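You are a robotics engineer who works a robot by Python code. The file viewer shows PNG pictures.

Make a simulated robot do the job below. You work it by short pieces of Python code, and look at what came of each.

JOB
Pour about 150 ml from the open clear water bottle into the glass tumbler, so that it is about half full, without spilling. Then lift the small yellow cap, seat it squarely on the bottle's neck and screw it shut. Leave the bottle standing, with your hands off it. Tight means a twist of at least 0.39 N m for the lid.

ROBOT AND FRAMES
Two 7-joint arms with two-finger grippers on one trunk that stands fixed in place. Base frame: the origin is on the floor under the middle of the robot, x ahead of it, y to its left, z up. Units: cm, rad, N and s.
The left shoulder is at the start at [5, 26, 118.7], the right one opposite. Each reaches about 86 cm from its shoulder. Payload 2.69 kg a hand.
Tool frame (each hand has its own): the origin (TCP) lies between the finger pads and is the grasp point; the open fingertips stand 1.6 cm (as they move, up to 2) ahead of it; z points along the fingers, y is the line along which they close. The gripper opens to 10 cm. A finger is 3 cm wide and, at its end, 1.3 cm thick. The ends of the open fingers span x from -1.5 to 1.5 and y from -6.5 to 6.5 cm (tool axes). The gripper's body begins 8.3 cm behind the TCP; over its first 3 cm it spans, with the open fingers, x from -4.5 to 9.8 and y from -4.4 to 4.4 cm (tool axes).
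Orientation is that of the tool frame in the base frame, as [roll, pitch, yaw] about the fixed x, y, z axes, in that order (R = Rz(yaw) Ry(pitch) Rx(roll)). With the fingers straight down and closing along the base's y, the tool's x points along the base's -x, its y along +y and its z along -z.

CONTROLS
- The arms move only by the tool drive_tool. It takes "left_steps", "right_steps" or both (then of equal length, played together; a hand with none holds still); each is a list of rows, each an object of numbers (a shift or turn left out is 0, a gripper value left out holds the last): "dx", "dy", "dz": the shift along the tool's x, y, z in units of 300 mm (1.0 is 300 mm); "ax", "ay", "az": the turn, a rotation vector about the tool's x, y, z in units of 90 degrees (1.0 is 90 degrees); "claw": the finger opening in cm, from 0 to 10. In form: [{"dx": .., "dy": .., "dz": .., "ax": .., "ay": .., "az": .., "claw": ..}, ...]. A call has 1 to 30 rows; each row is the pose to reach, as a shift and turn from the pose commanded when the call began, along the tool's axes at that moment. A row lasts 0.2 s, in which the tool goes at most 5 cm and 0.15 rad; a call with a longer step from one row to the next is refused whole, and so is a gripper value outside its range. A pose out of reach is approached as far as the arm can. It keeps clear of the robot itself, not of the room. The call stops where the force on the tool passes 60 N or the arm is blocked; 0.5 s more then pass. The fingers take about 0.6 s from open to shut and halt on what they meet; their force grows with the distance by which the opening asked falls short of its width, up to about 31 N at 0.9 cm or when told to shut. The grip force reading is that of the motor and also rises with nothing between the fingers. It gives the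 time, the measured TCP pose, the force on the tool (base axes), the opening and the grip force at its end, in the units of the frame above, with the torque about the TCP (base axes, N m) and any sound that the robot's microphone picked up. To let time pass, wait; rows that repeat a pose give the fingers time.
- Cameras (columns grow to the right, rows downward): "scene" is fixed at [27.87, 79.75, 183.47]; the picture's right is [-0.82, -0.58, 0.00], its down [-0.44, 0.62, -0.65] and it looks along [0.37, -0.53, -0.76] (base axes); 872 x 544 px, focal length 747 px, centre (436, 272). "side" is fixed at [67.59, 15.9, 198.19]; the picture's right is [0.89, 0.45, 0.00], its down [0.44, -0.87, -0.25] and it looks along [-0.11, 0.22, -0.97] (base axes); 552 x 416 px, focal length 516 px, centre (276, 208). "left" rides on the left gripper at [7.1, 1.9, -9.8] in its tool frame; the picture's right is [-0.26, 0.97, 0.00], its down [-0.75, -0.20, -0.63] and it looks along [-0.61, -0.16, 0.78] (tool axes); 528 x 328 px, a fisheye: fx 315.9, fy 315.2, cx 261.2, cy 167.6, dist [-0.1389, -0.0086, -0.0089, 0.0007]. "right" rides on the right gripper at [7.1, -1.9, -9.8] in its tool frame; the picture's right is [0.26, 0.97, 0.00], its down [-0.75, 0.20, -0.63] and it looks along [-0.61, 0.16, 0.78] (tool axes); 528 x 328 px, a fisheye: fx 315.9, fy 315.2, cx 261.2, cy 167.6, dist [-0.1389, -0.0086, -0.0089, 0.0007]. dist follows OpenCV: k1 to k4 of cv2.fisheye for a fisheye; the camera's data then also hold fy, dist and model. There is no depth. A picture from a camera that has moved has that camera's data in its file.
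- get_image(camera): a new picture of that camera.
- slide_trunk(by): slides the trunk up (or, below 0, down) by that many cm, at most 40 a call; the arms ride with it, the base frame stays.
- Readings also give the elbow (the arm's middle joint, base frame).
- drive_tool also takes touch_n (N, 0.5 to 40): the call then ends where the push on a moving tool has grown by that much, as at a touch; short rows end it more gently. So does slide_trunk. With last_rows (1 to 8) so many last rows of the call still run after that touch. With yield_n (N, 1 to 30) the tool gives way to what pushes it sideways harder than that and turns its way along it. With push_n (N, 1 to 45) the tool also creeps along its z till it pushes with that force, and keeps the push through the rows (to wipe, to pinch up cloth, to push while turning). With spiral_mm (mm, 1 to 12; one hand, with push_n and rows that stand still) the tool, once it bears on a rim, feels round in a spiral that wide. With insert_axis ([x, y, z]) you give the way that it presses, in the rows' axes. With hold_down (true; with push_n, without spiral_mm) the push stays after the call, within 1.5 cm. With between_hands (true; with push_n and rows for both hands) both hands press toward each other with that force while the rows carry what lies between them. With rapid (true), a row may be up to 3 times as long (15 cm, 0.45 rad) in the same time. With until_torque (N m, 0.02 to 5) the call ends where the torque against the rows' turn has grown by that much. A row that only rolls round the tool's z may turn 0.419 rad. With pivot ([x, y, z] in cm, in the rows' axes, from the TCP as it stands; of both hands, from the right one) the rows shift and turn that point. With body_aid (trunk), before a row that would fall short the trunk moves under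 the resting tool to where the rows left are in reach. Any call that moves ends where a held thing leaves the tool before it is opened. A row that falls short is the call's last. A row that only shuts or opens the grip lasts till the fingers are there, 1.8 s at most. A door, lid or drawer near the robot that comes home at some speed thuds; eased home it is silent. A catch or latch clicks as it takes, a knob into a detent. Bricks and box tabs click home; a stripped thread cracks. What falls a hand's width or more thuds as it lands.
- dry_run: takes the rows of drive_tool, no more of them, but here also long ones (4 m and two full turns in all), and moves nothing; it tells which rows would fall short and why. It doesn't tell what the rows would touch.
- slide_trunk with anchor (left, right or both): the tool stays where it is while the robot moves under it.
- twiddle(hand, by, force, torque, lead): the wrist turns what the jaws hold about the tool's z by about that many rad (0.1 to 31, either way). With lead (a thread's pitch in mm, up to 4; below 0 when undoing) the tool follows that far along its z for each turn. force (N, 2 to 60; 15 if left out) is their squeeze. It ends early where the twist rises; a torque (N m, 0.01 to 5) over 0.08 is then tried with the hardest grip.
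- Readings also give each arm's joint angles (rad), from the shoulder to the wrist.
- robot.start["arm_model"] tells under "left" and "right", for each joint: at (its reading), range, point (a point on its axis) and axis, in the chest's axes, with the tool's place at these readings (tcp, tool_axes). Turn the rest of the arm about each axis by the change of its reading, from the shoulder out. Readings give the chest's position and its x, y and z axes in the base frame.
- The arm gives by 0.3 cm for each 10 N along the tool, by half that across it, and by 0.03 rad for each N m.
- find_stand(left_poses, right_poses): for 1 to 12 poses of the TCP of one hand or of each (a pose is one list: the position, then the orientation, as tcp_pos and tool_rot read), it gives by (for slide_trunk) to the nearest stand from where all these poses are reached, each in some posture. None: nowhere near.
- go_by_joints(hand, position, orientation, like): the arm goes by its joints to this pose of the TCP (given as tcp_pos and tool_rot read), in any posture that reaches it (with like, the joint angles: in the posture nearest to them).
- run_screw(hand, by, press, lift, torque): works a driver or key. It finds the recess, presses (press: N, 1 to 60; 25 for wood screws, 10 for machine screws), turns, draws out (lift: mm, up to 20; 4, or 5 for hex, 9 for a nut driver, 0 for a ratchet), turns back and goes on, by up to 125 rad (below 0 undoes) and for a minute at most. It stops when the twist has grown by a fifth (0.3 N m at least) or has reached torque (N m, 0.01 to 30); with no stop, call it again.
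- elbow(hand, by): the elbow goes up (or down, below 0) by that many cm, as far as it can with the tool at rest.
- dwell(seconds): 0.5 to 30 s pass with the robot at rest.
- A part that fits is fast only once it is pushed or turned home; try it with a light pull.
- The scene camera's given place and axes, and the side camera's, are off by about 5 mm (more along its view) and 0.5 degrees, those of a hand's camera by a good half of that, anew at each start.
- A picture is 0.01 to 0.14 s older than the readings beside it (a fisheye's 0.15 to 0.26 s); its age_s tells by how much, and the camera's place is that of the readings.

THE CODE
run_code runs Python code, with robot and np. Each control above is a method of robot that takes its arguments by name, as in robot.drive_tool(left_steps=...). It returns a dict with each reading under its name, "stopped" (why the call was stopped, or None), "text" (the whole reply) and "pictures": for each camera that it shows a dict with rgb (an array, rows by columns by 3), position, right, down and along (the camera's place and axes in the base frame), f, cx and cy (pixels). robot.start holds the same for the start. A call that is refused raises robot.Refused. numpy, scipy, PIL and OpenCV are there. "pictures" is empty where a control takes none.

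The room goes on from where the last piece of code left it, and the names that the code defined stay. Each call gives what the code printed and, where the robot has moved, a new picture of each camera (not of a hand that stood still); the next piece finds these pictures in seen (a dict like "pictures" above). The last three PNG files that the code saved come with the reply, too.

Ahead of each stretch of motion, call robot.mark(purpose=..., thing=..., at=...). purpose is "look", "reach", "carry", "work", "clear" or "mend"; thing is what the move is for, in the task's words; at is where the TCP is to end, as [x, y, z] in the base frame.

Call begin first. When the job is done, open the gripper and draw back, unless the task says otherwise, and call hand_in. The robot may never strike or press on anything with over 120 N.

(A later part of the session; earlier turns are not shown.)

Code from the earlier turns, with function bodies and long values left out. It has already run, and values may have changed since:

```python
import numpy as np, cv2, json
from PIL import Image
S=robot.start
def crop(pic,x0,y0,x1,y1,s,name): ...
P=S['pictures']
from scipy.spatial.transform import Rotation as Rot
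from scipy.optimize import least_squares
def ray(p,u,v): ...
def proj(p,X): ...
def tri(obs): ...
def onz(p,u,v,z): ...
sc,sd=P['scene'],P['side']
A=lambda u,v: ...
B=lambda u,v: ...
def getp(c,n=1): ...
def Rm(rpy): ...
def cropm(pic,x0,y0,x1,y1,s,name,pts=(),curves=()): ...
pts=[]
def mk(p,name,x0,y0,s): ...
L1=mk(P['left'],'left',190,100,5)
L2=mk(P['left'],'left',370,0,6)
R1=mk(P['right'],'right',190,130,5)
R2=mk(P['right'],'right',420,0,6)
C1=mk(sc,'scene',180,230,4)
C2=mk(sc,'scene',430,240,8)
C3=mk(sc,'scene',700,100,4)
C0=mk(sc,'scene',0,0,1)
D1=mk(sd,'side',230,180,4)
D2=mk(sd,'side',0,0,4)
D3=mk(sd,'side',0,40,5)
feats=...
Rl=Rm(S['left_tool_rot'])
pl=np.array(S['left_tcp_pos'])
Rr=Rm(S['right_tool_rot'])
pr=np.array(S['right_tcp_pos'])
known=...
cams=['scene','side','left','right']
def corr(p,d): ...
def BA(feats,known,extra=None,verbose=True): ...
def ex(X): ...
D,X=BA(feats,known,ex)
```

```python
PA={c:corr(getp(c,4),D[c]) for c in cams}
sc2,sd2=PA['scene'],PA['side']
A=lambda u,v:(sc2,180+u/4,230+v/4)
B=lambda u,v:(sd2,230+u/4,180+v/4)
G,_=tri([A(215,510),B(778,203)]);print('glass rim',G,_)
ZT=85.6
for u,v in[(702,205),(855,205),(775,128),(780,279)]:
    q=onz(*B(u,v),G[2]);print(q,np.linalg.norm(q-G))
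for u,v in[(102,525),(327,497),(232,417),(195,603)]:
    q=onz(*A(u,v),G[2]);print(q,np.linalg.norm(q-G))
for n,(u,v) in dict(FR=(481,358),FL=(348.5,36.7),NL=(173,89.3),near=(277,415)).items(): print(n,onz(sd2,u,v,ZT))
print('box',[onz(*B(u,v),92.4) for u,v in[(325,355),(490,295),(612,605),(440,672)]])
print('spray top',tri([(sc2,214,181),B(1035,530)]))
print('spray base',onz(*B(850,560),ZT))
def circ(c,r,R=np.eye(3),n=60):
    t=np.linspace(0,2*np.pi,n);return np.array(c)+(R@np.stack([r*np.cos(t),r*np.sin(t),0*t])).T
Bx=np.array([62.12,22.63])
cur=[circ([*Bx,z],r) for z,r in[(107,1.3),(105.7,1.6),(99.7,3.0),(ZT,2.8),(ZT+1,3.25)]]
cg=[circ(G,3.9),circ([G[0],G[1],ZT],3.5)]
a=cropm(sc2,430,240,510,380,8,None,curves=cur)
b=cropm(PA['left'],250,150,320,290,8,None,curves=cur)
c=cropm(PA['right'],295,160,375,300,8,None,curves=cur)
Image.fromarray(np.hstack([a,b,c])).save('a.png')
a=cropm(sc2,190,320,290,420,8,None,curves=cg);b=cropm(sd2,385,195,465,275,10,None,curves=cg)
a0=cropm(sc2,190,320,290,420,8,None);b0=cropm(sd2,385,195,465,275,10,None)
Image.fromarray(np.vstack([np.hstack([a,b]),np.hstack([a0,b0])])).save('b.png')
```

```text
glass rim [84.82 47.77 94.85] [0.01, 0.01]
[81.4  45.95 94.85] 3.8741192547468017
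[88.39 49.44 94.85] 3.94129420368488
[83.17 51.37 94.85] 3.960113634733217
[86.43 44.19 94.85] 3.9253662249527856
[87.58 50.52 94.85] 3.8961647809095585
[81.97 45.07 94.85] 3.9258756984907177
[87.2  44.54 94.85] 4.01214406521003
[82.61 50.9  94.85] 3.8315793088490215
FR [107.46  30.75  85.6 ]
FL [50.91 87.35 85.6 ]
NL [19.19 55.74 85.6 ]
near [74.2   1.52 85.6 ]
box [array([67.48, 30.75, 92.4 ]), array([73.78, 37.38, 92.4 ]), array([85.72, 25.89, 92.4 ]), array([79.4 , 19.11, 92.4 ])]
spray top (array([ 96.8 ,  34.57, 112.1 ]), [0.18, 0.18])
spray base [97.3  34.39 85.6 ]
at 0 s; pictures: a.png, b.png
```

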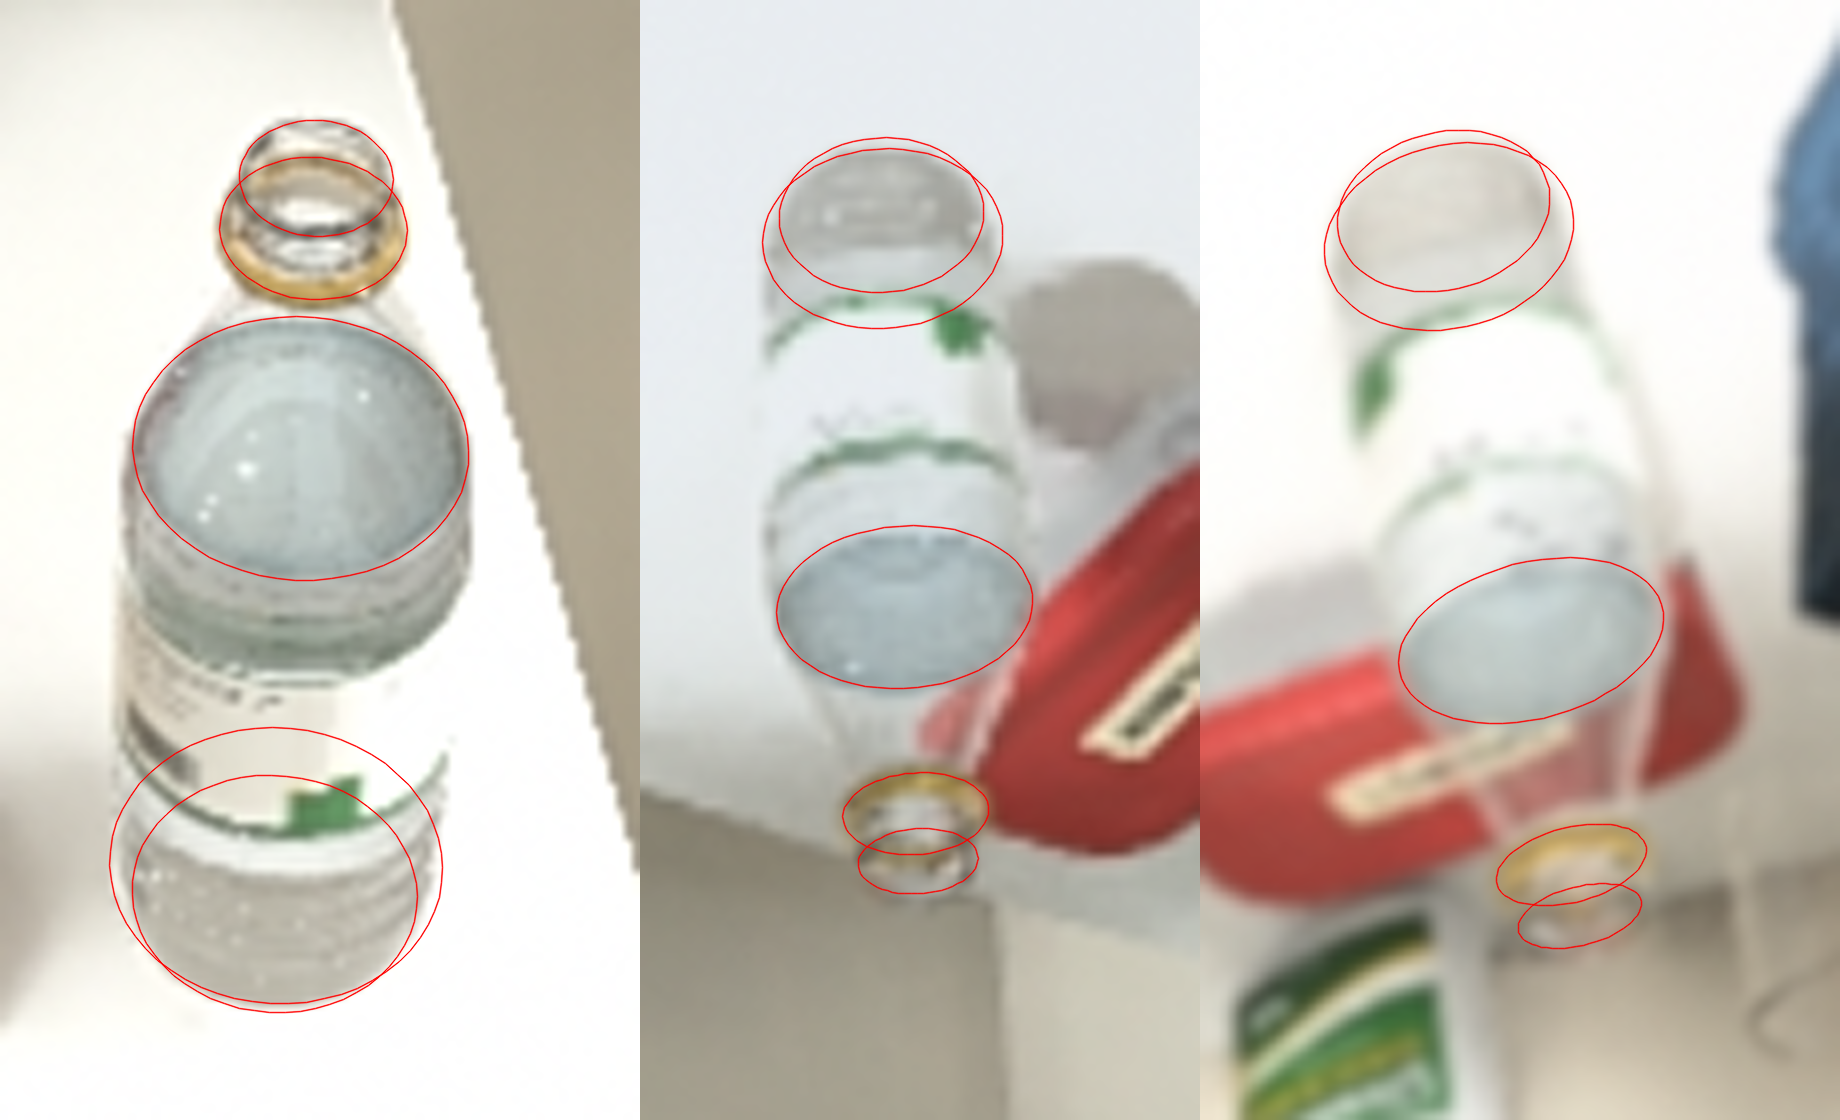

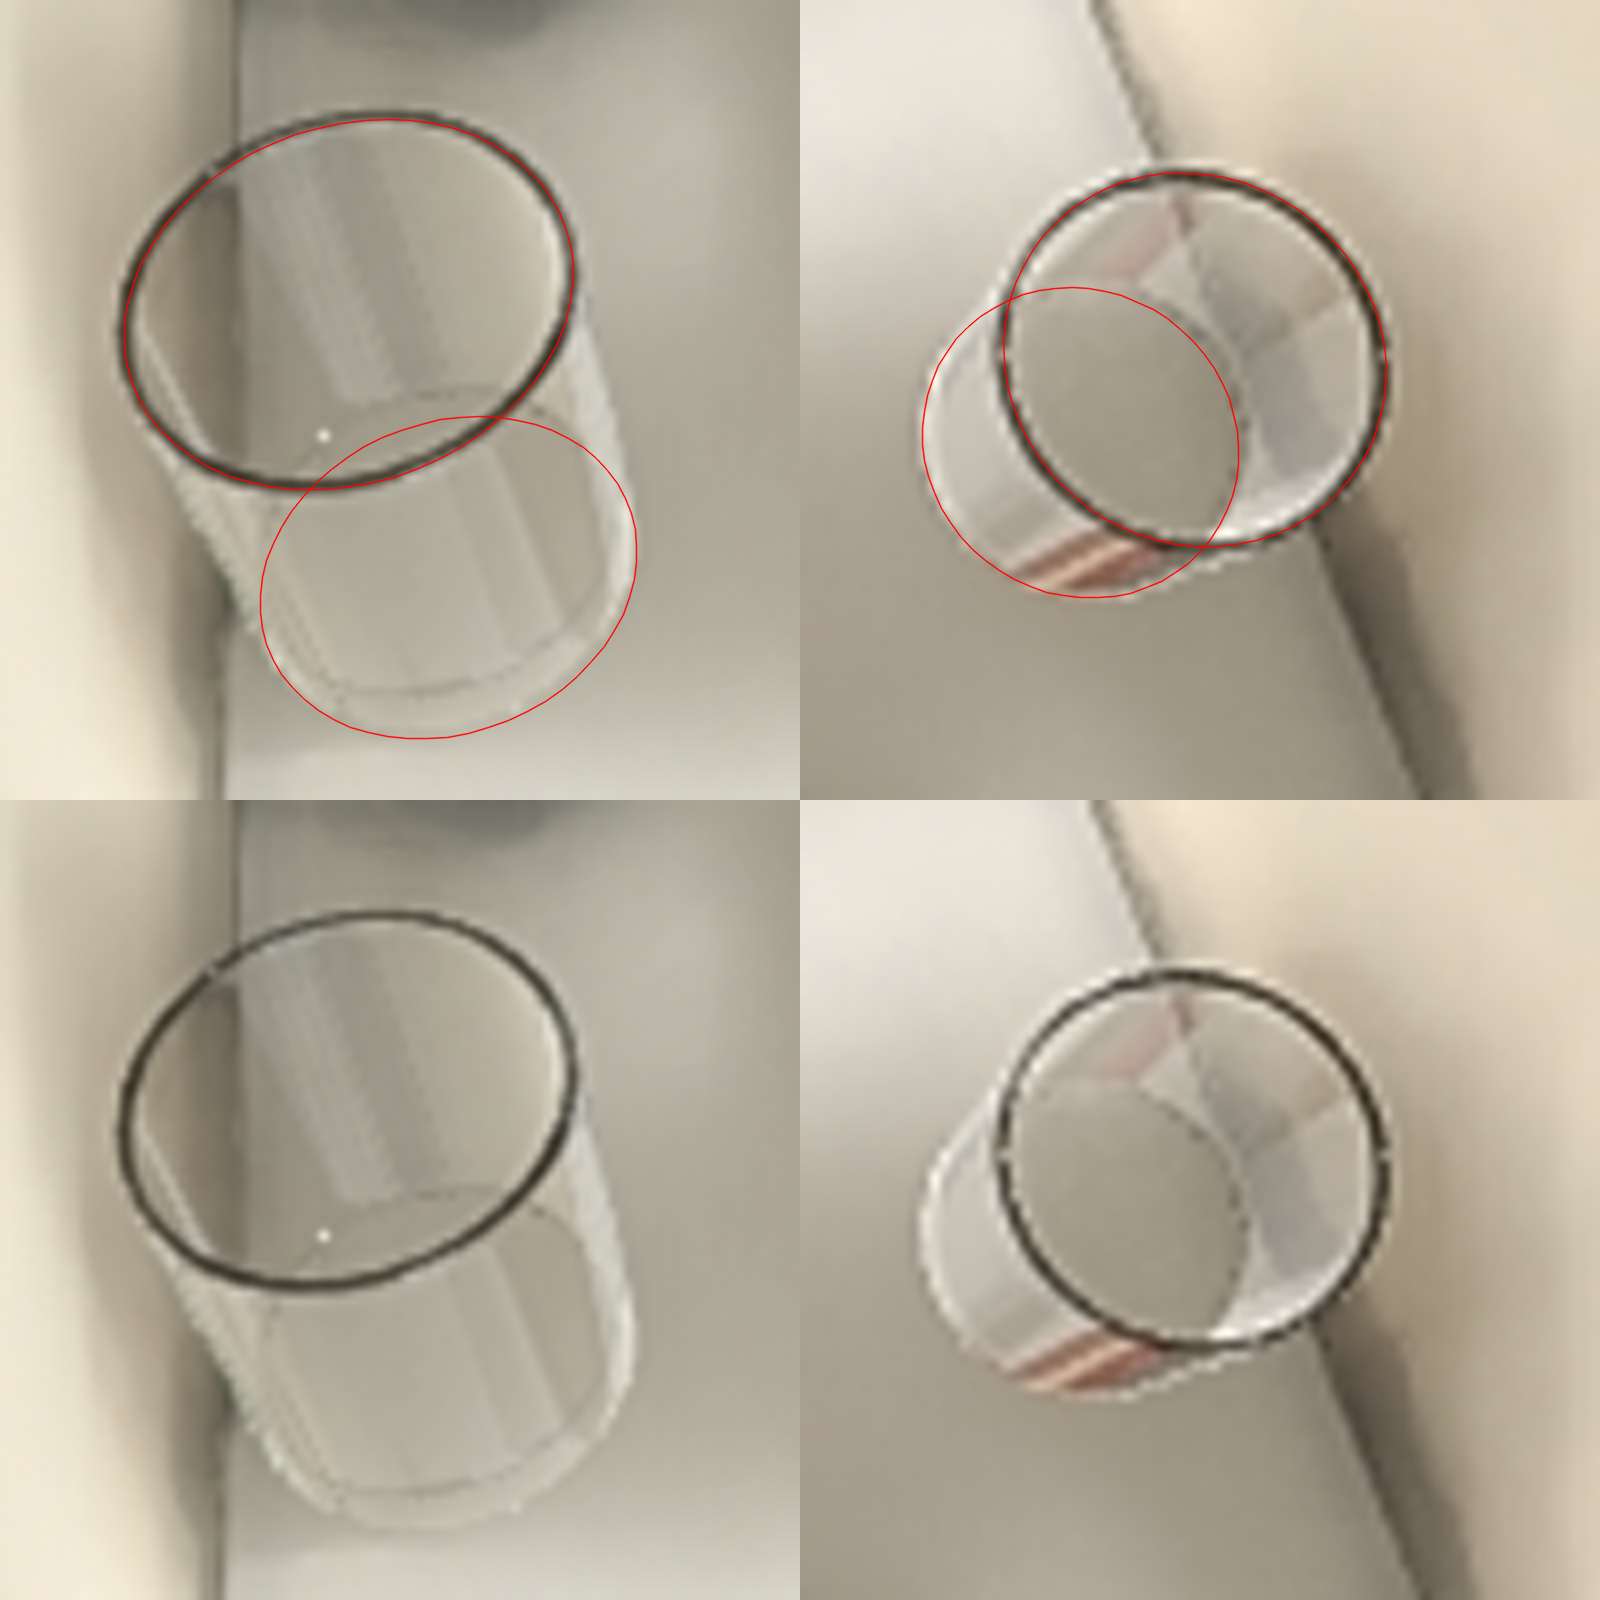

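```python
nv=np.array([1,1,0])/2**.5;tv=np.array([-1,1,0])/2**.5;Z=np.array([0,0,1.])
for uv in[(530,373),(690,350)]:
    q=onz(sc2,*uv,0);print('right wall',q,q@nv,q@tv)
AM=S['arm_model']
def fk(h,q,cz=118.69):
    m=AM[h];R=np.eye(3);t=np.zeros(3);pts=[]
    for i in range(7):
        p=np.array(m['point'][i]);a=np.array(m['axis'][i]);a=a/np.linalg.norm(a)
        pts.append(R@p+t)
        Ri=Rot.from_rotvec(a*(q[i]-m['at'][i])).as_matrix()
        t=t+R@(p-Ri@p);R=R@Ri
    o=np.array([0,0,cz])
    return R@np.array(m['tcp'])+t+o,R@np.array(m['tool_axes']).T,np.array(pts)+o
def ik(h,p,R,q0,cz=118.69,w=0.05):
    lo,hi=np.array(AM[h]['range']).T
    def f(q):
        a,b,_=fk(h,q,cz);return np.r_[a-p,30*Rot.from_matrix(b@R.T).as_rotvec(),w*(q-q0)]
    s=least_squares(f,np.clip(q0,lo+1e-3,hi-1e-3),bounds=(lo,hi));return s.x,np.linalg.norm(s.fun[:6])
def rz(d): return Rot.from_euler('z',d,degrees=True).as_matrix()
def ry(d): return Rot.from_euler('y',d,degrees=True).as_matrix()
def rx(d): return Rot.from_euler('x',d,degrees=True).as_matrix()
Rside=np.array([[0,0,1.],[0,-1,0],[1,0,0]]).T  # x up, z forward
Rdown=np.array([[1.,0,0],[0,-1,0],[0,0,-1]]).T # x forward, z down
def rpy(R): return Rot.from_matrix(R).as_euler('xyz').tolist()
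def Rpour(myaw,tilt,spin): # spin: approach yaw relative to mouth yaw when upright
    return rz(myaw)@ry(tilt)@rz(spin)@Rside
import warnings;warnings.filterwarnings('ignore')
qL=np.array(S['left_joint angles']);qR=np.array(S['right_joint angles'])
for my in(-30,-22,-15):
  for spin in (90,70,60):
    R=Rpour(my,83,spin);m=rz(my)@[1,0,0]
    mouth=np.array([G[0],G[1],98.4])-1.0*m
    p=mouth-R@[12.8,0,-0.5];wr=p-20.5*R[:,2]
    print(my,spin,p.round(1),wr.round(1),[round(np.linalg.norm(wr-[5,26,z]),1) for z in(118.7,110)],robot.find_stand(left_poses=[list(p)+rpy(R)])['text'][:150])
```

```text
right wall [ 72.59 -32.05   0.  ] 28.66610890930264 -73.99165358336033
right wall [ 38.11 -66.43  -0.  ] -20.02526404320303 -73.92094290524167
-30 90 [73.2 55.1 96.8] [63.  37.3 96.8] [np.float64(63.0), np.float64(60.5)] by: -20.0
-30 70 [73.2 55.  96.7] [ 62.8  38.8 103.6] [np.float64(61.1), np.float64(59.6)] by: -10.0
-30 60 [73.2 55.  96.6] [ 63.2  40.2 106.8] [np.float64(61.1), np.float64(60.0)] by: -10.0
-22 90 [72.3 53.4 96.8] [64.6 34.4 96.8] [np.float64(64.1), np.float64(61.6)] by: -20.0
-22 70 [72.3 53.3 96.7] [ 64.3  35.8 103.6] [np.float64(62.0), np.float64(60.4)] by: -10.0
-22 60 [72.3 53.3 96.6] [ 64.5  37.3 106.8] [np.float64(61.7), np.float64(60.6)] by: -10.0
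-15 90 [71.7 51.8 96.8] [66.4 32.  96.8] [np.float64(65.5), np.float64(63.1)] by: -20.0
-15 70 [71.7 51.8 96.7] [ 65.9  33.4 103.6] [np.float64(63.2), np.float64(61.7)] by: -10.0
-15 60 [71.7 51.7 96.6] [ 65.9  34.9 106.8] [np.float64(62.7), np.float64(61.7)] by: -10.0
at 0 s; pictures: scene, side
```

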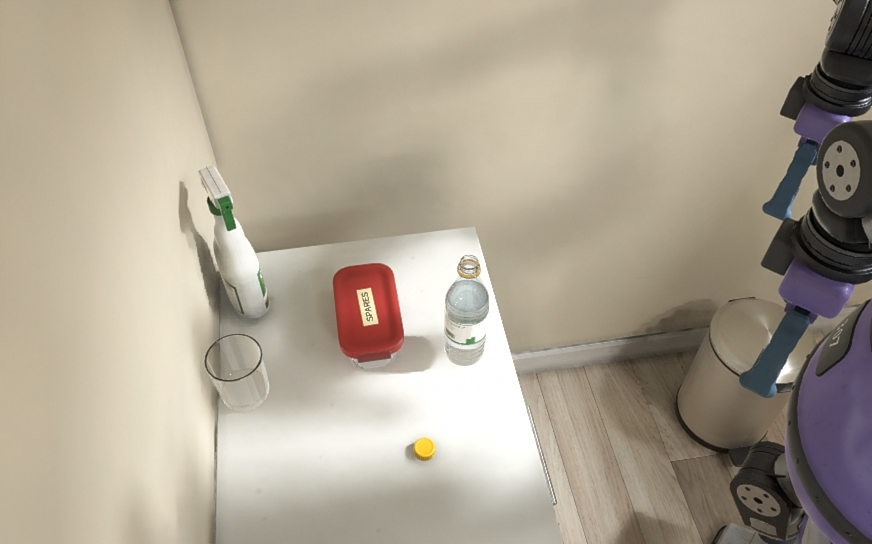

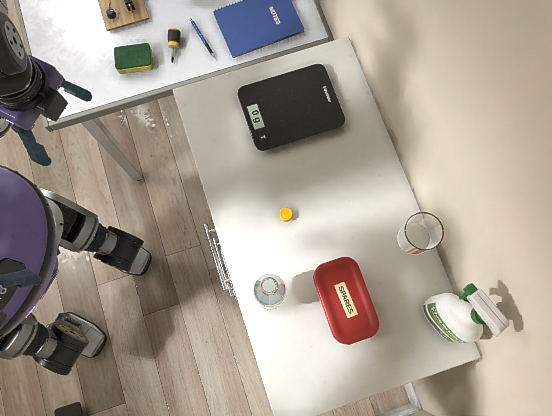

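```python
def P6(p,R): return [float(v) for v in p]+rpy(R)
def pourpose(my,tilt,spin,L=12.8,zm=98.4,back=1.0):
    R=Rpour(my,tilt,spin);m=rz(my)@[1,0,0]
    return np.array([G[0],G[1],zm])-back*m-R@[L,0,-0.5],R
LP=[P6([*Bx,94.3],Rside),P6(*pourpose(-22,60,65,zm=102)),P6(*pourpose(-22,73,65)),P6(*pourpose(-22,86,65)),
    P6([57.2,40,87.6],Rdown),P6([*Bx,108],Rdown),P6([*Bx,112],Rdown)]
RP=[P6([*Bx,94],rz(50)@Rside)]*len(LP)
print(robot.find_stand(left_poses=LP,right_poses=RP)['text'])
print('side table corner',onz(sd2,50,128,75))
# radius/height of label lines and outline from the left camera
def side_pt(p,u,v,c=Bx):
    o,d=ray(p,u,v);s=((c-o[:2])@d[:2])/(d[:2]@d[:2]);q=o+s*d;return round(float(np.linalg.norm(q[:2]-c)),2),round(float(q[2]-ZT),2)
def front_pt(p,u,v,r,c=Bx):
    o,d=ray(p,u,v);a=d[:2]@d[:2];b=2*(o[:2]-c)@d[:2];cc=(o[:2]-c)@(o[:2]-c)-r*r
    s=(-b-np.sqrt(b*b-4*a*cc))/2/a;return round(float((o+s*d)[2]-ZT),2)
print('label',front_pt(sc2,430+290/8,240+835/8,3.1),front_pt(sc2,430+295/8,240+683/8,3.1))
print('label',front_pt(PA['left'],250+(890-640)/8-.5,150+298/8-.5,3.1),front_pt(PA['left'],250+(900-640)/8-.5,150+447/8-.5,3.1))
for u,v in[(122,470),(472,480),(471,560),(113,700),(452,740),(118,850),(437,870),(200,328),(410,335),(160,385),(445,380)]: print(side_pt(sc2,430+u/8,240+v/8))
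print('cap',[np.linalg.norm(onz(*A(u,v),86.4)[:2]-[57.21,39.98]).round(2) for u,v in[(935,877),(1022,875)]])
capc=np.array([57.21,39.98])
cropm(sc2,404,428,444,468,20,'a.png',curves=[circ([*capc,86.9],1.5),circ([*capc,85.6],1.55)])
```

```text
by: None
side table corner [-8.36 35.89 75.  ]
label 6.42 11.17
label 6.62 11.73
(3.17, 13.27)
(3.1, 13.59)
(3.22, 11.26)
(3.24, 6.26)
(3.19, 5.65)
(3.08, 1.3)
(3.14, 1.31)
(1.87, 17.28)
(1.79, 17.43)
(2.53, 15.69)
(2.47, 16.3)
cap [np.float64(1.59), np.float64(1.51)]
at 0 s; pictures: scene, side, a.png
```

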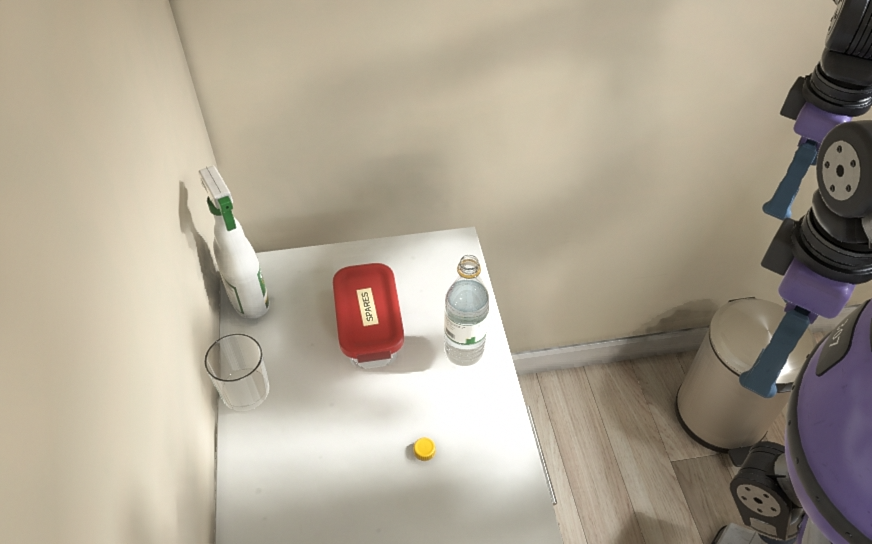

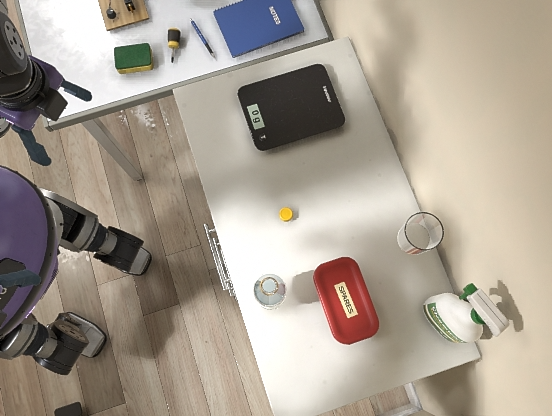

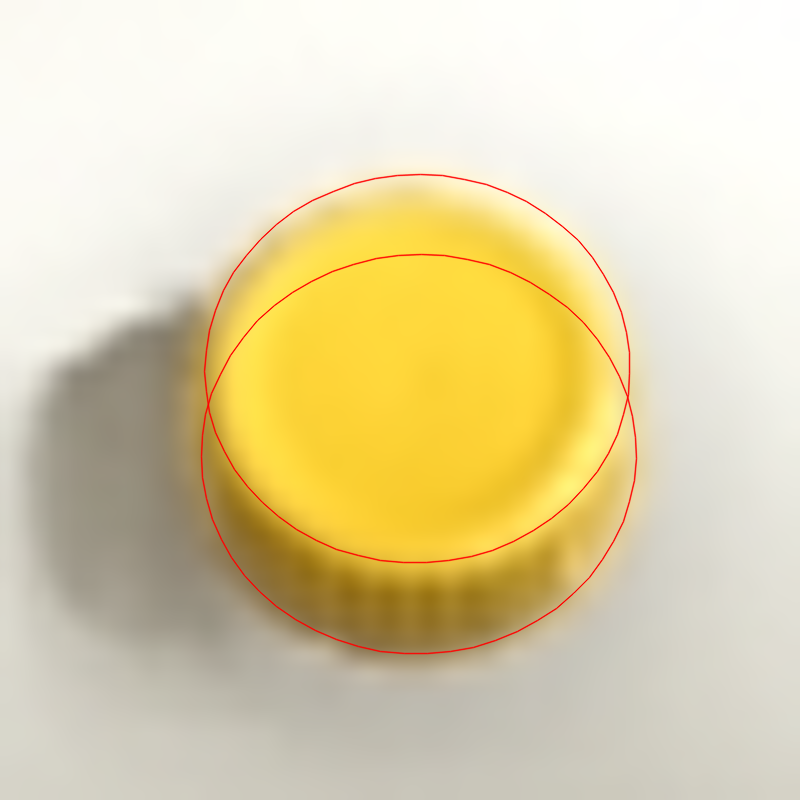

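```python
for p in LP: print(np.round(p,2),robot.find_stand(left_poses=[p])['text'])
print(robot.find_stand(right_poses=RP[:1])['text'])
print('pour',robot.find_stand(left_poses=LP[:4])['text'])
print('cap',robot.find_stand(left_poses=LP[4:])['text'])
print('all left',robot.find_stand(left_poses=LP)['text'])
print('all left-1',robot.find_stand(left_poses=LP[:-1])['text'])
def rows_from(poses,p0,R0,claw=None):
    out=[]
    for i,(p,R) in enumerate(poses):
        d=R0.T@(np.array(p)-p0)/30;a=Rot.from_matrix(R0.T@R).as_rotvec()/(np.pi/2)
        r=dict(zip(('dx','dy','dz','ax','ay','az'),map(float,np.r_[d,a])))
        c=claw[i] if isinstance(claw,(list,np.ndarray)) else claw
        if c is not None: r['claw']=float(c)
        out.append(r)
    return out
def ease(n,ramp=3):
    v=np.array([min(1,(i+1)/(ramp+1),(n-i)/(ramp+1)) for i in range(n)]);return np.cumsum(v)/v.sum()
def bez(pts,s):
    pts=[np.array(p,float) for p in pts]
    while len(pts)>1: pts=[a*(1-s)+b*s for a,b in zip(pts,pts[1:])]
    return pts[0]
def chk(poses,p0,R0):
    ps=[(p0,R0)]+list(poses)
    return max(np.linalg.norm(a[0]-b[0]) for a,b in zip(ps,ps[1:])).round(2),max(Rot.from_matrix(a[1].T@b[1]).magnitude() for a,b in zip(ps,ps[1:]))
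p1=np.array([52,22.63,94.5+8])
path=[(bez([pl,[38,27,124],[44,23,104],p1],s),ry(-90*s)@rz(180*s-180)@Rdown) for s in ease(28)]
print(chk(path,pl,Rl))
print(robot.dry_run(left_steps=rows_from(path,pl,Rl)))
q=qL
for p,R in path:
    q,e=ik('left',p,R,q);print(q.round(2),round(e,2),fk('left',q)[2][3].round())
```

```text
[62.12 22.63 94.3   3.14 -1.57  0.  ] by: 0.0
[73.88 52.68 95.42 -2.01 -0.52 -0.38] by: -10.0
[72.77 53.13 94.46 -2.01 -0.3  -0.38] by: -10.0
[ 7.224e+01  5.334e+01  9.730e+01 -2.010e+00 -7.000e-02 -3.800e-01] by: -10.0
[57.2  40.   87.6   3.14  0.    0.  ] by: -10.0
[ 62.12  22.63 108.     3.14   0.     0.  ] by: 0.0
[ 62.12  22.63 112.     3.14   0.     0.  ] by: 0.0
by: -20.0
pour by: -10.0
cap by: 0.0
all left by: None
all left-1 by: -10.0
(np.float64(1.74), 0.14047779874852717)
{'stopped': None, 'text': 'left hand would fall short: row 14, 15, 16, 17, 18, 19, 20, 21, 22, 23, 24, 25, 26, 27, 28 (row 14: joint 4 at its end (1 is at the shoulder); short by 1.0 cm and 0.087 rad; another posture of the arm reaches the last pose; with body_aid the robot looks for a place from which the rows are in reach)', 'left hand would fall short': 'row 14, 15, 16, 17, 18, 19, 20, 21, 22, 23, 24, 25, 26, 27, 28 (row 14: joint 4 at its end (1 is at the shoulder); short by 1.0 cm and 0.087 rad; another posture of the arm reaches the last pose; with body_aid the robot looks for a place from which the rows are in reach)', 'pictures': {}}
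[ 0.19  2.27  0.62  2.12 -0.55  1.73 -2.3 ] 0.0 [  3.  51. 141.]
[ 0.19  2.28  0.6   2.13 -0.57  1.69 -2.24] 0.0 [  2.  50. 141.]
[ 0.2   2.29  0.58  2.14 -0.6   1.63 -2.16] 0.0 [  2.  50. 141.]
[ 0.21  2.31  0.54  2.16 -0.65  1.55 -2.05] 0.0 [  2.  50. 142.]
[ 0.22  2.34  0.51  2.19 -0.69  1.45 -1.93] 0.0 [  2.  49. 142.]
[ 0.23  2.36  0.47  2.22 -0.73  1.35 -1.8 ] 0.0 [  1.  49. 142.]
[ 0.23  2.38  0.43  2.26 -0.78  1.25 -1.66] 0.0 [  1.  48. 143.]
[ 0.23  2.42  0.39  2.3  -0.83  1.13 -1.51] 0.0 [  1.  47. 144.]
[ 0.23  2.46  0.35  2.34 -0.89  1.01 -1.36] 0.0 [  1.  46. 144.]
[ 0.22  2.51  0.31  2.39 -0.96  0.87 -1.18] 0.0 [  1.  45. 145.]
[ 0.2   2.57  0.27  2.43 -1.06  0.74 -0.97] 0.0 [  1.  44. 146.]
[ 0.15  2.57  0.27  2.47 -1.26  0.67 -0.67] 0.0 [  3.  44. 147.]
[ 0.09  2.57  0.27  2.51 -1.51  0.62 -0.32] 0.0 [  4.  44. 147.]
[-0.04  2.48  0.35  2.51 -1.75  0.71 -0.01] 0.65 [  8.  46. 145.]
[-0.69  2.04  1.02  2.51 -1.98  1.26  0.02] 1.33 [ 16.  55. 131.]
[-1.15  2.    1.41  2.51 -2.16  1.4   0.12] 1.83 [ 19.  55. 125.]
[-1.15  2.02  1.3   2.51 -2.32  1.36  0.32] 2.11 [ 20.  55. 125.]
[-1.15  2.05  1.19  2.51 -2.49  1.33  0.54] 2.14 [ 21.  54. 125.]
[-1.15  2.09  1.07  2.51 -2.68  1.32  0.77] 1.86 [ 22.  54. 125.]
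[-1.15  2.13  0.95  2.51 -2.86  1.33  1.01] 1.26 [ 23.  53. 125.]
[-0.76  2.57  0.47  2.51 -2.86  1.3   1.68] 1.69 [ 26.  43. 138.]
[-0.84  2.57  0.54  2.48 -2.86  1.38  1.78] 3.09 [ 27.  43. 136.]
[-0.91  2.57  0.59  2.45 -2.86  1.44  1.87] 4.56 [ 28.  43. 135.]
[-0.95  2.57  0.64  2.41 -2.86  1.47  1.98] 6.08 [ 29.  43. 134.]
[-0.98  2.57  0.67  2.38 -2.86  1.5   2.08] 7.61 [ 29.  43. 133.]
[-1.    2.57  0.69  2.36 -2.86  1.51  2.17] 8.75 [ 30.  43. 133.]
[-1.01  2.57  0.7   2.35 -2.86  1.51  2.22] 9.5 [ 30.  43. 133.]
[-1.01  2.57  0.71  2.34 -2.86  1.51  2.25] 9.87 [ 30.  43. 133.]
at 0 s; pictures: scene, side
```

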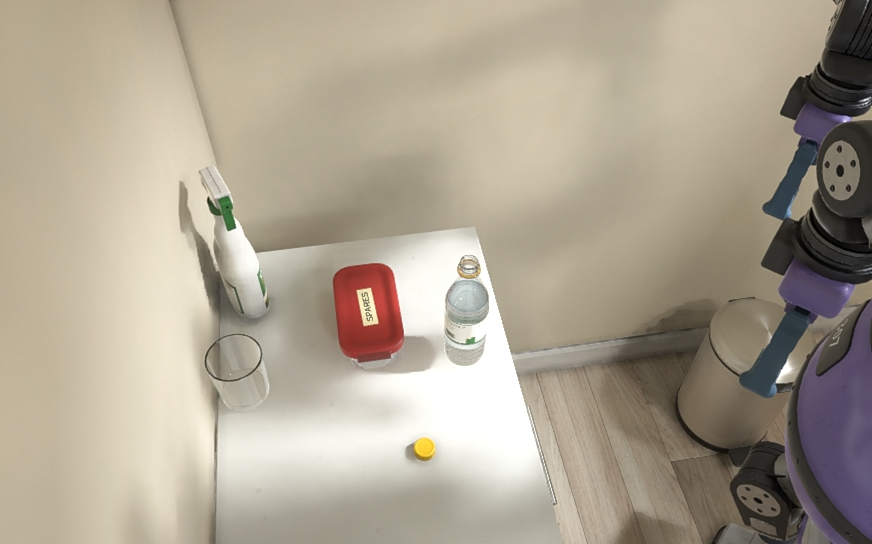

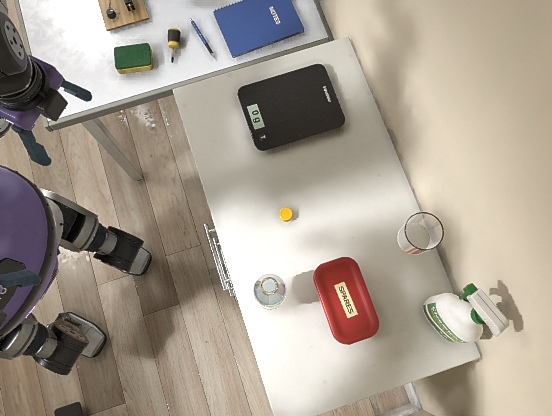

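```python
rng=np.random.default_rng(0)
def sols(h,p,R,cz,n=60):
    lo,hi=np.array(AM[h]['range']).T;out=[]
    for i in range(n):
        q,e=ik(h,np.array(p),R,rng.uniform(lo,hi),cz,w=0.01)
        if e<0.05: out.append(q)
    return out
cz=108.7
ppre=np.array([53,22.63,94.6])
ss=sols('left',ppre,Rside,cz)
lo,hi=np.array(AM['left']['range']).T
for q in sorted(ss,key=lambda q:(q[5]>0,fk('left',q,cz)[2][3][2])): print(q.round(2),fk('left',q,cz)[2][3].round(),'margin',np.minimum(q-lo,hi-q).min().round(2),'d',np.abs(q-qL).max().round(2))
print('right')
ss=sols('right',[*Bx,95],rz(50)@Rside,cz,40)
for q in sorted(ss,key=lambda q:(q[5]>0,fk('right',q,cz)[2][3][2])): print(q.round(2),fk('right',q,cz)[2][3].round(),'margin',np.minimum(q-lo,hi-q).min().round(2),'d',np.abs(q-qR).max().round(2))
```

```text
[ 0.01  0.12 -0.18  2.27 -0.28 -0.73 -2.81] [ 7. 30. 76.] margin 0.19 d 2.48
[-0.02 -0.18 -0.03  2.27 -0.05 -0.68  3.  ] [ 6. 20. 76.] margin 0.0 d 5.32
[-0.02 -0.18 -0.03  2.27 -0.05 -0.68  3.  ] [ 6. 20. 76.] margin 0.0 d 5.32
[-0.02 -0.18 -0.03  2.27 -0.05 -0.68  3.  ] [ 6. 20. 76.] margin 0.0 d 5.32
[-0.02 -0.38  0.07  2.27  0.12 -0.69  2.68] [ 7. 14. 78.] margin 0.03 d 5.0
[-0.01 -0.4   0.08  2.27  0.14 -0.69  2.64] [ 7. 13. 78.] margin 0.0 d 4.96
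[-0.01 -0.4   0.08  2.27  0.14 -0.69  2.64] [ 7. 13. 78.] margin 0.0 d 4.96
[-0.01 -0.4   0.08  2.27  0.14 -0.69  2.64] [ 7. 13. 78.] margin 0.0 d 4.96
[-0.01 -0.4   0.08  2.27  0.14 -0.69  2.64] [ 7. 13. 78.] margin 0.0 d 4.96
[ 0.16  0.55 -0.47  2.27 -0.48 -0.91 -2.22] [11. 42. 81.] margin 0.24 d 2.65
[ 0.17  0.55 -0.47  2.27 -0.48 -0.91 -2.22] [11. 43. 81.] margin 0.24 d 2.66
[ 0.55  0.89 -0.95  2.27 -0.53 -1.13 -1.75] [17. 51. 90.] margin 0.24 d 2.88
[ 1.04  1.   -1.51  2.27 -0.5  -1.29 -1.46] [22. 53. 99.] margin 0.24 d 3.04
[ 1.23  0.99 -1.72  2.27 -0.48 -1.34 -1.36] [ 23.  53. 102.] margin 0.24 d 3.09
[ 1.51  0.94 -2.03  2.27 -0.43 -1.42 -1.21] [ 26.  52. 107.] margin 0.24 d 3.16
[ 1.55  0.93 -2.09  2.27 -0.42 -1.43 -1.18] [ 26.  51. 107.] margin 0.24 d 3.17
[-1.15  2.53  0.52  2.27 -0.25 -1.58 -0.75] [ 31.  44. 118.] margin 0.0 d 3.33
[-1.15  2.53  0.52  2.27 -0.25 -1.58 -0.75] [ 31.  44. 118.] margin 0.0 d 3.33
[-1.13  2.57  0.49  2.27 -0.23 -1.59 -0.71] [ 31.  43. 119.] margin 0.0 d 3.34
[ 0.01  0.13 -0.19  2.27  2.86  0.73  0.34] [ 7. 30. 76.] margin 0.0 d 3.4
[ 0.01  0.13 -0.19  2.27  2.86  0.73  0.34] [ 7. 30. 76.] margin 0.0 d 3.4
[ 0.01  0.13 -0.19  2.27  2.86  0.73  0.34] [ 7. 30. 76.] margin 0.0 d 3.4
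[ 0.07  0.35 -0.31  2.27  2.74  0.81  0.65] [ 9. 37. 78.] margin 0.13 d 3.28
[ 0.61  0.92 -1.02  2.27  2.61  1.16  1.43] [18. 51. 92.] margin 0.24 d 3.75
[ 0.93  0.99 -1.39  2.27  2.63  1.26  1.62] [21. 52. 97.] margin 0.23 d 3.94
[ 0.94  0.99 -1.4   2.27  2.63  1.26  1.63] [21. 52. 97.] margin 0.23 d 3.95
[ 1.12  1.   -1.6   2.27  2.65  1.31  1.72] [ 23.  53. 100.] margin 0.21 d 4.04
[ 1.2   0.99 -1.69  2.27  2.66  1.33  1.77] [ 23.  53. 101.] margin 0.2 d 4.09
[ 1.39  0.97 -1.9   2.27  2.69  1.38  1.87] [ 25.  52. 104.] margin 0.17 d 4.19
[ 1.43  0.96 -1.94  2.27  2.69  1.39  1.89] [ 25.  52. 105.] margin 0.17 d 4.21
right
[ 0.66 -0.4  -0.53  1.16  0.59 -0.4   2.63] [ 25. -12.  86.] margin 0.0 d 4.03
[ 0.66 -0.4  -0.53  1.16  0.59 -0.4   2.63] [ 25. -12.  86.] margin 0.0 d 4.03
[ 0.66 -0.4  -0.53  1.16  0.59 -0.4   2.63] [ 25. -12.  86.] margin 0.0 d 4.03
[ 0.66 -0.4  -0.53  1.16  0.59 -0.4   2.63] [ 25. -12.  86.] margin 0.0 d 4.03
[ 0.82 -0.22 -0.85  1.16  0.34 -0.28 -3.  ] [ 29. -17.  88.] margin 0.0 d 2.14
[ 0.82 -0.22 -0.85  1.16  0.34 -0.28 -3.  ] [ 29. -17.  88.] margin 0.0 d 2.14
[ 0.97 -0.12 -1.11  1.16 -0.06 -0.26 -2.3 ] [ 32. -20.  91.] margin 0.28 d 2.12
[ 1.   -0.11 -1.16  1.16 -0.14 -0.26 -2.16] [ 33. -21.  92.] margin 0.29 d 2.12
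[ 1.02 -0.1  -1.19  1.16 -0.19 -0.26 -2.08] [ 33. -21.  92.] margin 0.3 d 2.12
[ 1.14 -0.06 -1.38  1.16 -0.42 -0.3  -1.63] [ 35. -22.  95.] margin 0.34 d 2.16
[ 1.16 -0.06 -1.41  1.16 -0.45 -0.31 -1.56] [ 35. -22.  96.] margin 0.34 d 2.17
[ 1.22 -0.05 -1.5   1.16 -0.52 -0.34 -1.39] [ 36. -22.  98.] margin 0.35 d 2.2
[ 1.26 -0.05 -1.56  1.16 -0.56 -0.36 -1.29] [ 36. -22.  99.] margin 0.35 d 2.22
[ 1.46 -0.08 -1.86  1.16 -0.63 -0.48 -0.87] [ 37. -21. 105.] margin 0.32 d 2.34
[ 1.49 -0.09 -1.92  1.16 -0.63 -0.5  -0.81] [ 38. -21. 106.] margin 0.31 d 2.36
[ 1.53 -0.1  -1.96  1.16 -0.63 -0.52 -0.75] [ 38. -21. 106.] margin 0.3 d 2.38
[ 1.64 -0.16 -2.14  1.16 -0.6  -0.6  -0.55] [ 37. -19. 110.] margin 0.24 d 2.46
[ 1.86 -0.38 -2.57  1.16 -0.47 -0.76 -0.13] [ 35. -13. 116.] margin 0.0 d 2.62
[ 1.86 -0.38 -2.57  1.16 -0.47 -0.76 -0.13] [ 35. -13. 116.] margin 0.0 d 2.62
[ 0.66 -0.4  -0.53  1.16 -2.55  0.4  -0.51] [ 25. -12.  86.] margin 0.0 d 1.5
[ 0.71 -0.33 -0.65  1.16 -2.61  0.35 -0.3 ] [ 26. -14.  86.] margin 0.07 d 1.56
[ 0.79 -0.25 -0.8   1.16 -2.74  0.3   0.01] [ 28. -16.  87.] margin 0.12 d 1.69
[ 0.84 -0.2  -0.9   1.16 -2.86  0.27  0.25] [ 30. -18.  88.] margin 0.0 d 1.82
[ 0.84 -0.2  -0.9   1.16 -2.86  0.27  0.25] [ 30. -18.  88.] margin 0.0 d 1.82
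[ 0.84 -0.2  -0.9   1.16 -2.86  0.27  0.25] [ 30. -18.  88.] margin 0.0 d 1.82
[ 1.06 -0.08 -1.25  1.16  2.86  0.27  1.23] [ 34. -21.  93.] margin 0.0 d 3.91
[ 1.06 -0.08 -1.25  1.16  2.86  0.27  1.23] [ 34. -21.  93.] margin 0.0 d 3.91
[ 1.06 -0.08 -1.25  1.16  2.86  0.27  1.23] [ 34. -21.  93.] margin 0.0 d 3.91
at 0 s; pictures: none, as the robot has not moved
```

```python
from scipy.spatial.transform import Slerp
def lin(a,b,ss):
    sl=Slerp([0,1],Rot.from_matrix([a[1],b[1]]))
    return [(np.array(a[0])*(1-s)+np.array(b[0])*s,sl(min(s,1)).as_matrix()) for s in ss]
keys=[(ppre,Rside),(np.array([62.6,22.63,94.6]),Rside),(np.array([62,30,104]),Rpour(-45,5,65)),(np.array([70,50,102]),Rpour(-22,40,65)),pourpose(-22,70,65),pourpose(-22,86,65)]
keys2=[(np.array([54,22.6,97]),Rside),(np.array([54,33,101]),ry(45)@Rside),(np.array([57.2,40,98]),Rdown),(np.array([57.2,40,87.6]),Rdown),(np.array([*Bx,110]),Rdown)]
for q0 in([1.04,1.,-1.51,2.27,-0.5,-1.29,-1.46],[1.55,0.93,-2.09,2.27,-0.42,-1.43,-1.18],[0.94,0.99,-1.4,2.27,2.63,1.26,1.63]):
  for K in (keys,keys[:1]+keys2):
    q=np.array(q0);print('--')
    for a,b in zip(K,K[1:]):
        for p,R in lin(a,b,np.linspace(.1,1,10)): q,e=ik('left',p,R,q,cz)
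        print(q.round(2),round(e,2),fk('left',q,cz)[2][3].round())
```

```text
--
[ 1.12  0.87 -1.47  1.95 -0.42 -1.09 -1.44] 0.0 [26. 50. 99.]
[ 1.3   0.9  -1.37  2.02 -0.11 -1.45 -1.71] 0.0 [ 26.  51. 103.]
[ 1.46  0.85 -1.44  1.38  0.21 -1.38 -2.31] 0.0 [ 28.  49. 107.]
[ 1.45  0.65 -1.55  0.95  0.35 -1.31 -2.76] 0.0 [ 32.  44. 105.]
[ 1.63  0.59 -1.84  0.87  0.61 -1.37 -3.  ] 0.0 [ 34.  43. 110.]
--
[ 1.1   0.99 -1.48  2.27 -0.41 -1.28 -1.5 ] 0.0 [ 23.  53. 100.]
[ 1.52  1.21 -1.29  2.1   1.06 -1.29 -2.22] 0.0 [ 18.  56. 109.]
[ 1.62  0.87 -1.35  1.26  1.52 -1.83 -2.75] 0.0 [ 28.  50. 110.]
[ 1.45  0.9  -1.4   1.31  1.48 -1.63 -2.74] 0.0 [ 27.  51. 106.]
[ 1.85  0.34 -1.34  0.82  1.55 -1.98 -2.64] 0.0 [ 35.  35. 118.]
--
[ 1.58  0.81 -2.03  1.95 -0.34 -1.21 -1.12] 0.0 [ 29.  49. 108.]
[ 1.78  0.87 -1.95  2.02  0.04 -1.46 -1.4 ] 0.0 [ 27.  50. 113.]
[ 1.85  0.8  -2.05  1.38  0.47 -1.29 -2.05] 0.0 [ 29.  49. 114.]
[ 1.7   0.59 -2.12  0.95  0.71 -1.2  -2.56] 0.0 [ 33.  43. 111.]
[ 1.75  0.54 -2.14  0.87  0.82 -1.3  -2.92] 0.0 [ 34.  42. 113.]
--
[ 1.61  0.94 -2.05  2.27 -0.35 -1.39 -1.21] 0.0 [ 26.  52. 109.]
[ 2.1   1.2  -1.96  2.1   1.14 -1.09 -2.11] 0.0 [ 17.  56. 115.]
[ 1.99  0.85 -1.96  1.26  1.85 -1.59 -2.78] 0.0 [ 27.  49. 117.]
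[ 1.82  0.87 -2.01  1.31  1.79 -1.38 -2.76] 0.0 [ 27.  50. 114.]
[ 2.05  0.33 -1.86  0.82  1.98 -1.79 -2.68] 0.0 [ 34.  35. 123.]
--
[ 1.04  0.86 -1.36  1.95  2.71  1.07  1.64] 0.0 [25. 50. 97.]
[ 0.84  0.73 -0.8   2.02  2.86  1.38  1.06] 0.0 [25. 47. 93.]
[ 0.95  0.56 -0.47  1.38  2.84  1.36  0.32] 0.0 [29. 43. 94.]
[ 1.07  0.48 -0.61  0.95  2.86  1.32  0.  ] 0.0 [32. 40. 96.]
[ 1.18  0.45 -0.64  0.87  2.86  1.44 -0.29] 0.0 [34. 39. 99.]
--
[ 1.    0.99 -1.37  2.27  2.72  1.26  1.59] 0.0 [22. 52. 98.]
[ 0.86 -0.31  0.45  2.1   2.79  2.01 -0.6 ] 0.0 [30. 17. 90.]
[ 1.44 -0.28  1.02  1.26  1.87  2.01 -0.88] 0.0 [ 37.  19. 106.]
[ 1.27 -0.31  1.09  1.31  1.96  1.85 -0.87] 0.0 [ 36.  18. 100.]
[ 1.85 -0.4   1.33  0.73  1.66  2.01 -0.34] 0.79 [ 35.  15. 118.]
at 0 s; pictures: none, as the robot has not moved
```

```python
def ike(h,p,R,q0,cz,ez):
    def f(q):
        a,b,pts=fk(h,q,cz);return np.r_[a-p,30*Rot.from_matrix(b@R.T).as_rotvec(),0.1*(pts[3][2]-ez),0.003*(q-q0)]
    s=least_squares(f,q0);return s.x,np.linalg.norm(s.fun[:6])
q0=np.array([1.63,0.59,-1.84,0.87,0.61,-1.37,-2.9])
for my in(-30,-22,-15):
  for spin in (75,65,50,35):
    o=[]
    for ez in(104,112,118):
        q,e=ike('left',*pourpose(my,86,spin),q0,cz,ez);o.append((q[3:].round(2).tolist(),round(float(e),1)))
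    print(my,spin,o)
```

```text
-30 75 [([0.96, 0.1, -1.31, -3.11], 0.0), ([0.96, 0.57, -1.21, -2.82], 0.0), ([0.96, 1.09, -0.96, -2.57], 0.0)]
-30 65 [([0.93, 0.22, -1.31, -3.27], 0.0), ([0.93, 0.71, -1.18, -3.0], 0.0), ([0.93, 1.17, -0.96, -2.82], 0.0)]
-30 50 [([0.79, 0.31, -1.36, -3.55], 0.0), ([0.79, 0.96, -1.18, -3.3], 0.0), ([0.79, 1.55, -0.93, -3.21], 0.0)]
-30 35 [([0.45, -0.36, -1.38, -3.97], 0.1), ([0.43, 1.24, -1.23, -3.66], 0.0), ([0.44, 2.71, -0.96, -3.78], 0.1)]
-22 75 [([0.88, 0.09, -1.46, -3.07], 0.0), ([0.88, 0.68, -1.34, -2.79], 0.0), ([0.88, 1.52, -0.97, -2.58], 0.0)]
-22 65 [([0.87, 0.17, -1.45, -3.21], 0.0), ([0.87, 0.76, -1.32, -2.94], 0.0), ([0.87, 1.36, -1.06, -2.78], 0.0)]
-22 50 [([0.75, 0.22, -1.48, -3.44], 0.0), ([0.75, 0.94, -1.31, -3.18], 0.0), ([0.75, 1.61, -1.05, -3.1], 0.0)]
-22 35 [([0.48, -0.44, -1.46, -3.82], 0.1), ([0.47, 1.16, -1.33, -3.48], 0.0), ([0.48, 2.62, -1.02, -3.58], 0.0)]
-15 75 [([0.76, 0.07, -1.55, -3.04], 0.0), ([0.76, 0.83, -1.42, -2.76], 0.0), ([0.76, 1.63, -1.11, -2.65], 0.0)]
-15 65 [([0.76, 0.12, -1.55, -3.16], 0.0), ([0.76, 0.85, -1.41, -2.9], 0.0), ([0.76, 1.84, -1.03, -2.8], 0.0)]
-15 50 [([0.68, 0.09, -1.56, -3.37], 0.0), ([0.68, 0.97, -1.4, -3.1], 0.0), ([0.68, 1.89, -1.09, -3.05], 0.0)]
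-15 35 [([0.45, -0.5, -1.51, -3.68], 0.1), ([0.44, 1.14, -1.4, -3.35], 0.0), ([0.45, 2.58, -1.12, -3.44], 0.1)]
at 0 s; pictures: none, as the robot has not moved
```

```python
qpre,e=ike('left',ppre,Rside,np.array([1.55,0.93,-2.09,2.27,-0.42,-1.43,-1.18]),cz,109);print(qpre.round(2),e)
for s in np.linspace(0,1,16):
    p,R,pts=fk('left',qL*(1-s)+qpre*s,cz);print(round(s,2),p.round(),R[:,2].round(2),'wr',pts[5].round(),'el',pts[3].round(),'n',(p@nv).round())
```

```text
[ 1.64  0.9  -2.18  2.27 -0.4  -1.45 -1.12] 7.419769949582038e-08
0.0 [ 25.  28. 117.] [ 0. -0. -1.] wr [ 25.  28. 138.] el [  3.  51. 131.] n 38.0
0.07 [ 28.  28. 116.] [ 0.1  -0.26 -0.96] wr [ 26.  33. 136.] el [  1.  53. 128.] n 39.0
0.13 [ 31.  28. 116.] [ 0.21 -0.47 -0.85] wr [ 27.  38. 133.] el [  1.  55. 125.] n 42.0
0.2 [ 34.  28. 116.] [ 0.33 -0.64 -0.69] wr [ 28.  41. 130.] el [  1.  56. 122.] n 44.0
0.27 [ 38.  28. 116.] [ 0.44 -0.74 -0.51] wr [ 29.  43. 126.] el [  1.  57. 119.] n 47.0
0.33 [ 41.  28. 116.] [ 0.54 -0.78 -0.32] wr [ 30.  44. 122.] el [  2.  58. 116.] n 49.0
0.4 [ 44.  29. 115.] [ 0.63 -0.77 -0.15] wr [ 32.  44. 118.] el [  4.  59. 113.] n 52.0
0.47 [ 47.  28. 114.] [ 0.7  -0.71 -0.02] wr [ 33.  43. 114.] el [  6.  59. 110.] n 54.0
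0.53 [ 50.  28. 112.] [ 0.77 -0.64  0.06] wr [ 34.  41. 111.] el [  8.  59. 108.] n 55.0
0.6 [ 52.  27. 110.] [ 0.83 -0.55  0.11] wr [ 35.  38. 108.] el [ 11.  59. 107.] n 56.0
0.67 [ 54.  25. 107.] [ 0.88 -0.46  0.11] wr [ 36.  35. 105.] el [ 13.  58. 106.] n 56.0
0.73 [ 55.  24. 104.] [ 0.92 -0.38  0.09] wr [ 36.  32. 102.] el [ 16.  57. 105.] n 56.0
0.8 [ 55.  23. 101.] [ 0.96 -0.29  0.05] wr [ 36.  28. 100.] el [ 19.  56. 105.] n 55.0
0.87 [55. 22. 98.] [ 0.98 -0.2   0.01] wr [35. 26. 98.] el [ 22.  54. 106.] n 54.0
0.93 [54. 22. 96.] [ 0.99 -0.1  -0.01] wr [34. 24. 96.] el [ 25.  53. 107.] n 54.0
1.0 [53. 23. 95.] [ 1. -0. -0.] wr [33. 23. 95.] el [ 27.  51. 109.] n 53.0
at 0 s; pictures: none, as the robot has not moved
```

```python
ppre=np.array([51.5,22.63,94.6])
qpre,e=ike('left',ppre,Rside,qpre,cz,109)
robot.mark(purpose='reach',thing='open clear water bottle',at=ppre.tolist())
r=robot.slide_trunk(by=-10);print(r['text'])
r=robot.go_by_joints(hand='left',position=ppre.tolist(),orientation=[np.pi,-np.pi/2,0.0],like=qpre.tolist());print(r['text'])
print(Rm(r['left_tool_rot']).round(3))
```

```text
t: 1.8
left_tcp_pos: [24.62, 28.54, 117.57]
left_tool_rot: [3.141, 0.002, -3.14]
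left_contact_force: [-0.6, -0.6, 0.0]
left_moment: [-0.03, 0.0, -0.01]
left_opening: 9.99
left_gripper_force: 0.1
left_joint angles: [0.182, 2.265, 0.625, 2.119, -0.541, 1.745, -2.321]
left_elbow: [2.73, 50.38, 130.75]
right_tcp_pos: [30.8, 1.04, 113.04]
right_tool_rot: [-3.141, 0.001, -3.141]
right_contact_force: [-0.2, 1.2, -0.1]
right_moment: [-0.02, -0.01, -0.02]
right_opening: 10.02
right_gripper_force: 0.1
right_joint angles: [2.012, 0.154, -1.227, 1.745, -1.045, 1.862, -1.395]
right_elbow: [34.43, -29.19, 123.49]
trunk travel left (down, up): [-14.5, 17.7]
chest position: [-0.02, 0.04, 108.65]
chest axes: [[1.0, 0.0, 0.0001], [0.0, 1.0, 0.0], [-0.0001, 0.0, 1.0]]
t: 6.8
left_tcp_pos: [51.59, 22.62, 94.65]
left_tool_rot: [0.643, -1.568, 2.497]
left_contact_force: [-0.1, -0.2, 0.6]
left_moment: [0.0, 0.0, -0.03]
left_opening: 9.99
left_gripper_force: 0.0
left_joint angles: [1.587, 0.927, -2.142, 2.316, -0.436, -1.477, -1.161]
left_elbow: [26.18, 51.45, 108.1]
right_tcp_pos: [30.87, 1.06, 113.02]
right_tool_rot: [-3.141, 0.001, -3.141]
right_contact_force: [-0.4, -0.1, -0.2]
right_moment: [0.02, -0.02, 0.01]
right_opening: 10.02
right_gripper_force: 0.1
right_joint angles: [2.012, 0.154, -1.227, 1.745, -1.045, 1.862, -1.395]
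right_elbow: [34.79, -29.2, 123.43]
trunk travel left (down, up): [-14.5, 17.7]
chest position: [-0.03, 0.13, 108.76]
chest axes: [[1.0, 0.0, 0.0001], [0.0, 1.0, -0.0001], [-0.0001, 0.0001, 1.0]]
[[-0.002 -0.002  1.   ]
 [ 0.002 -1.    -0.002]
 [ 1.     0.002  0.002]]
at 7 s; pictures: scene, right, left, side
```

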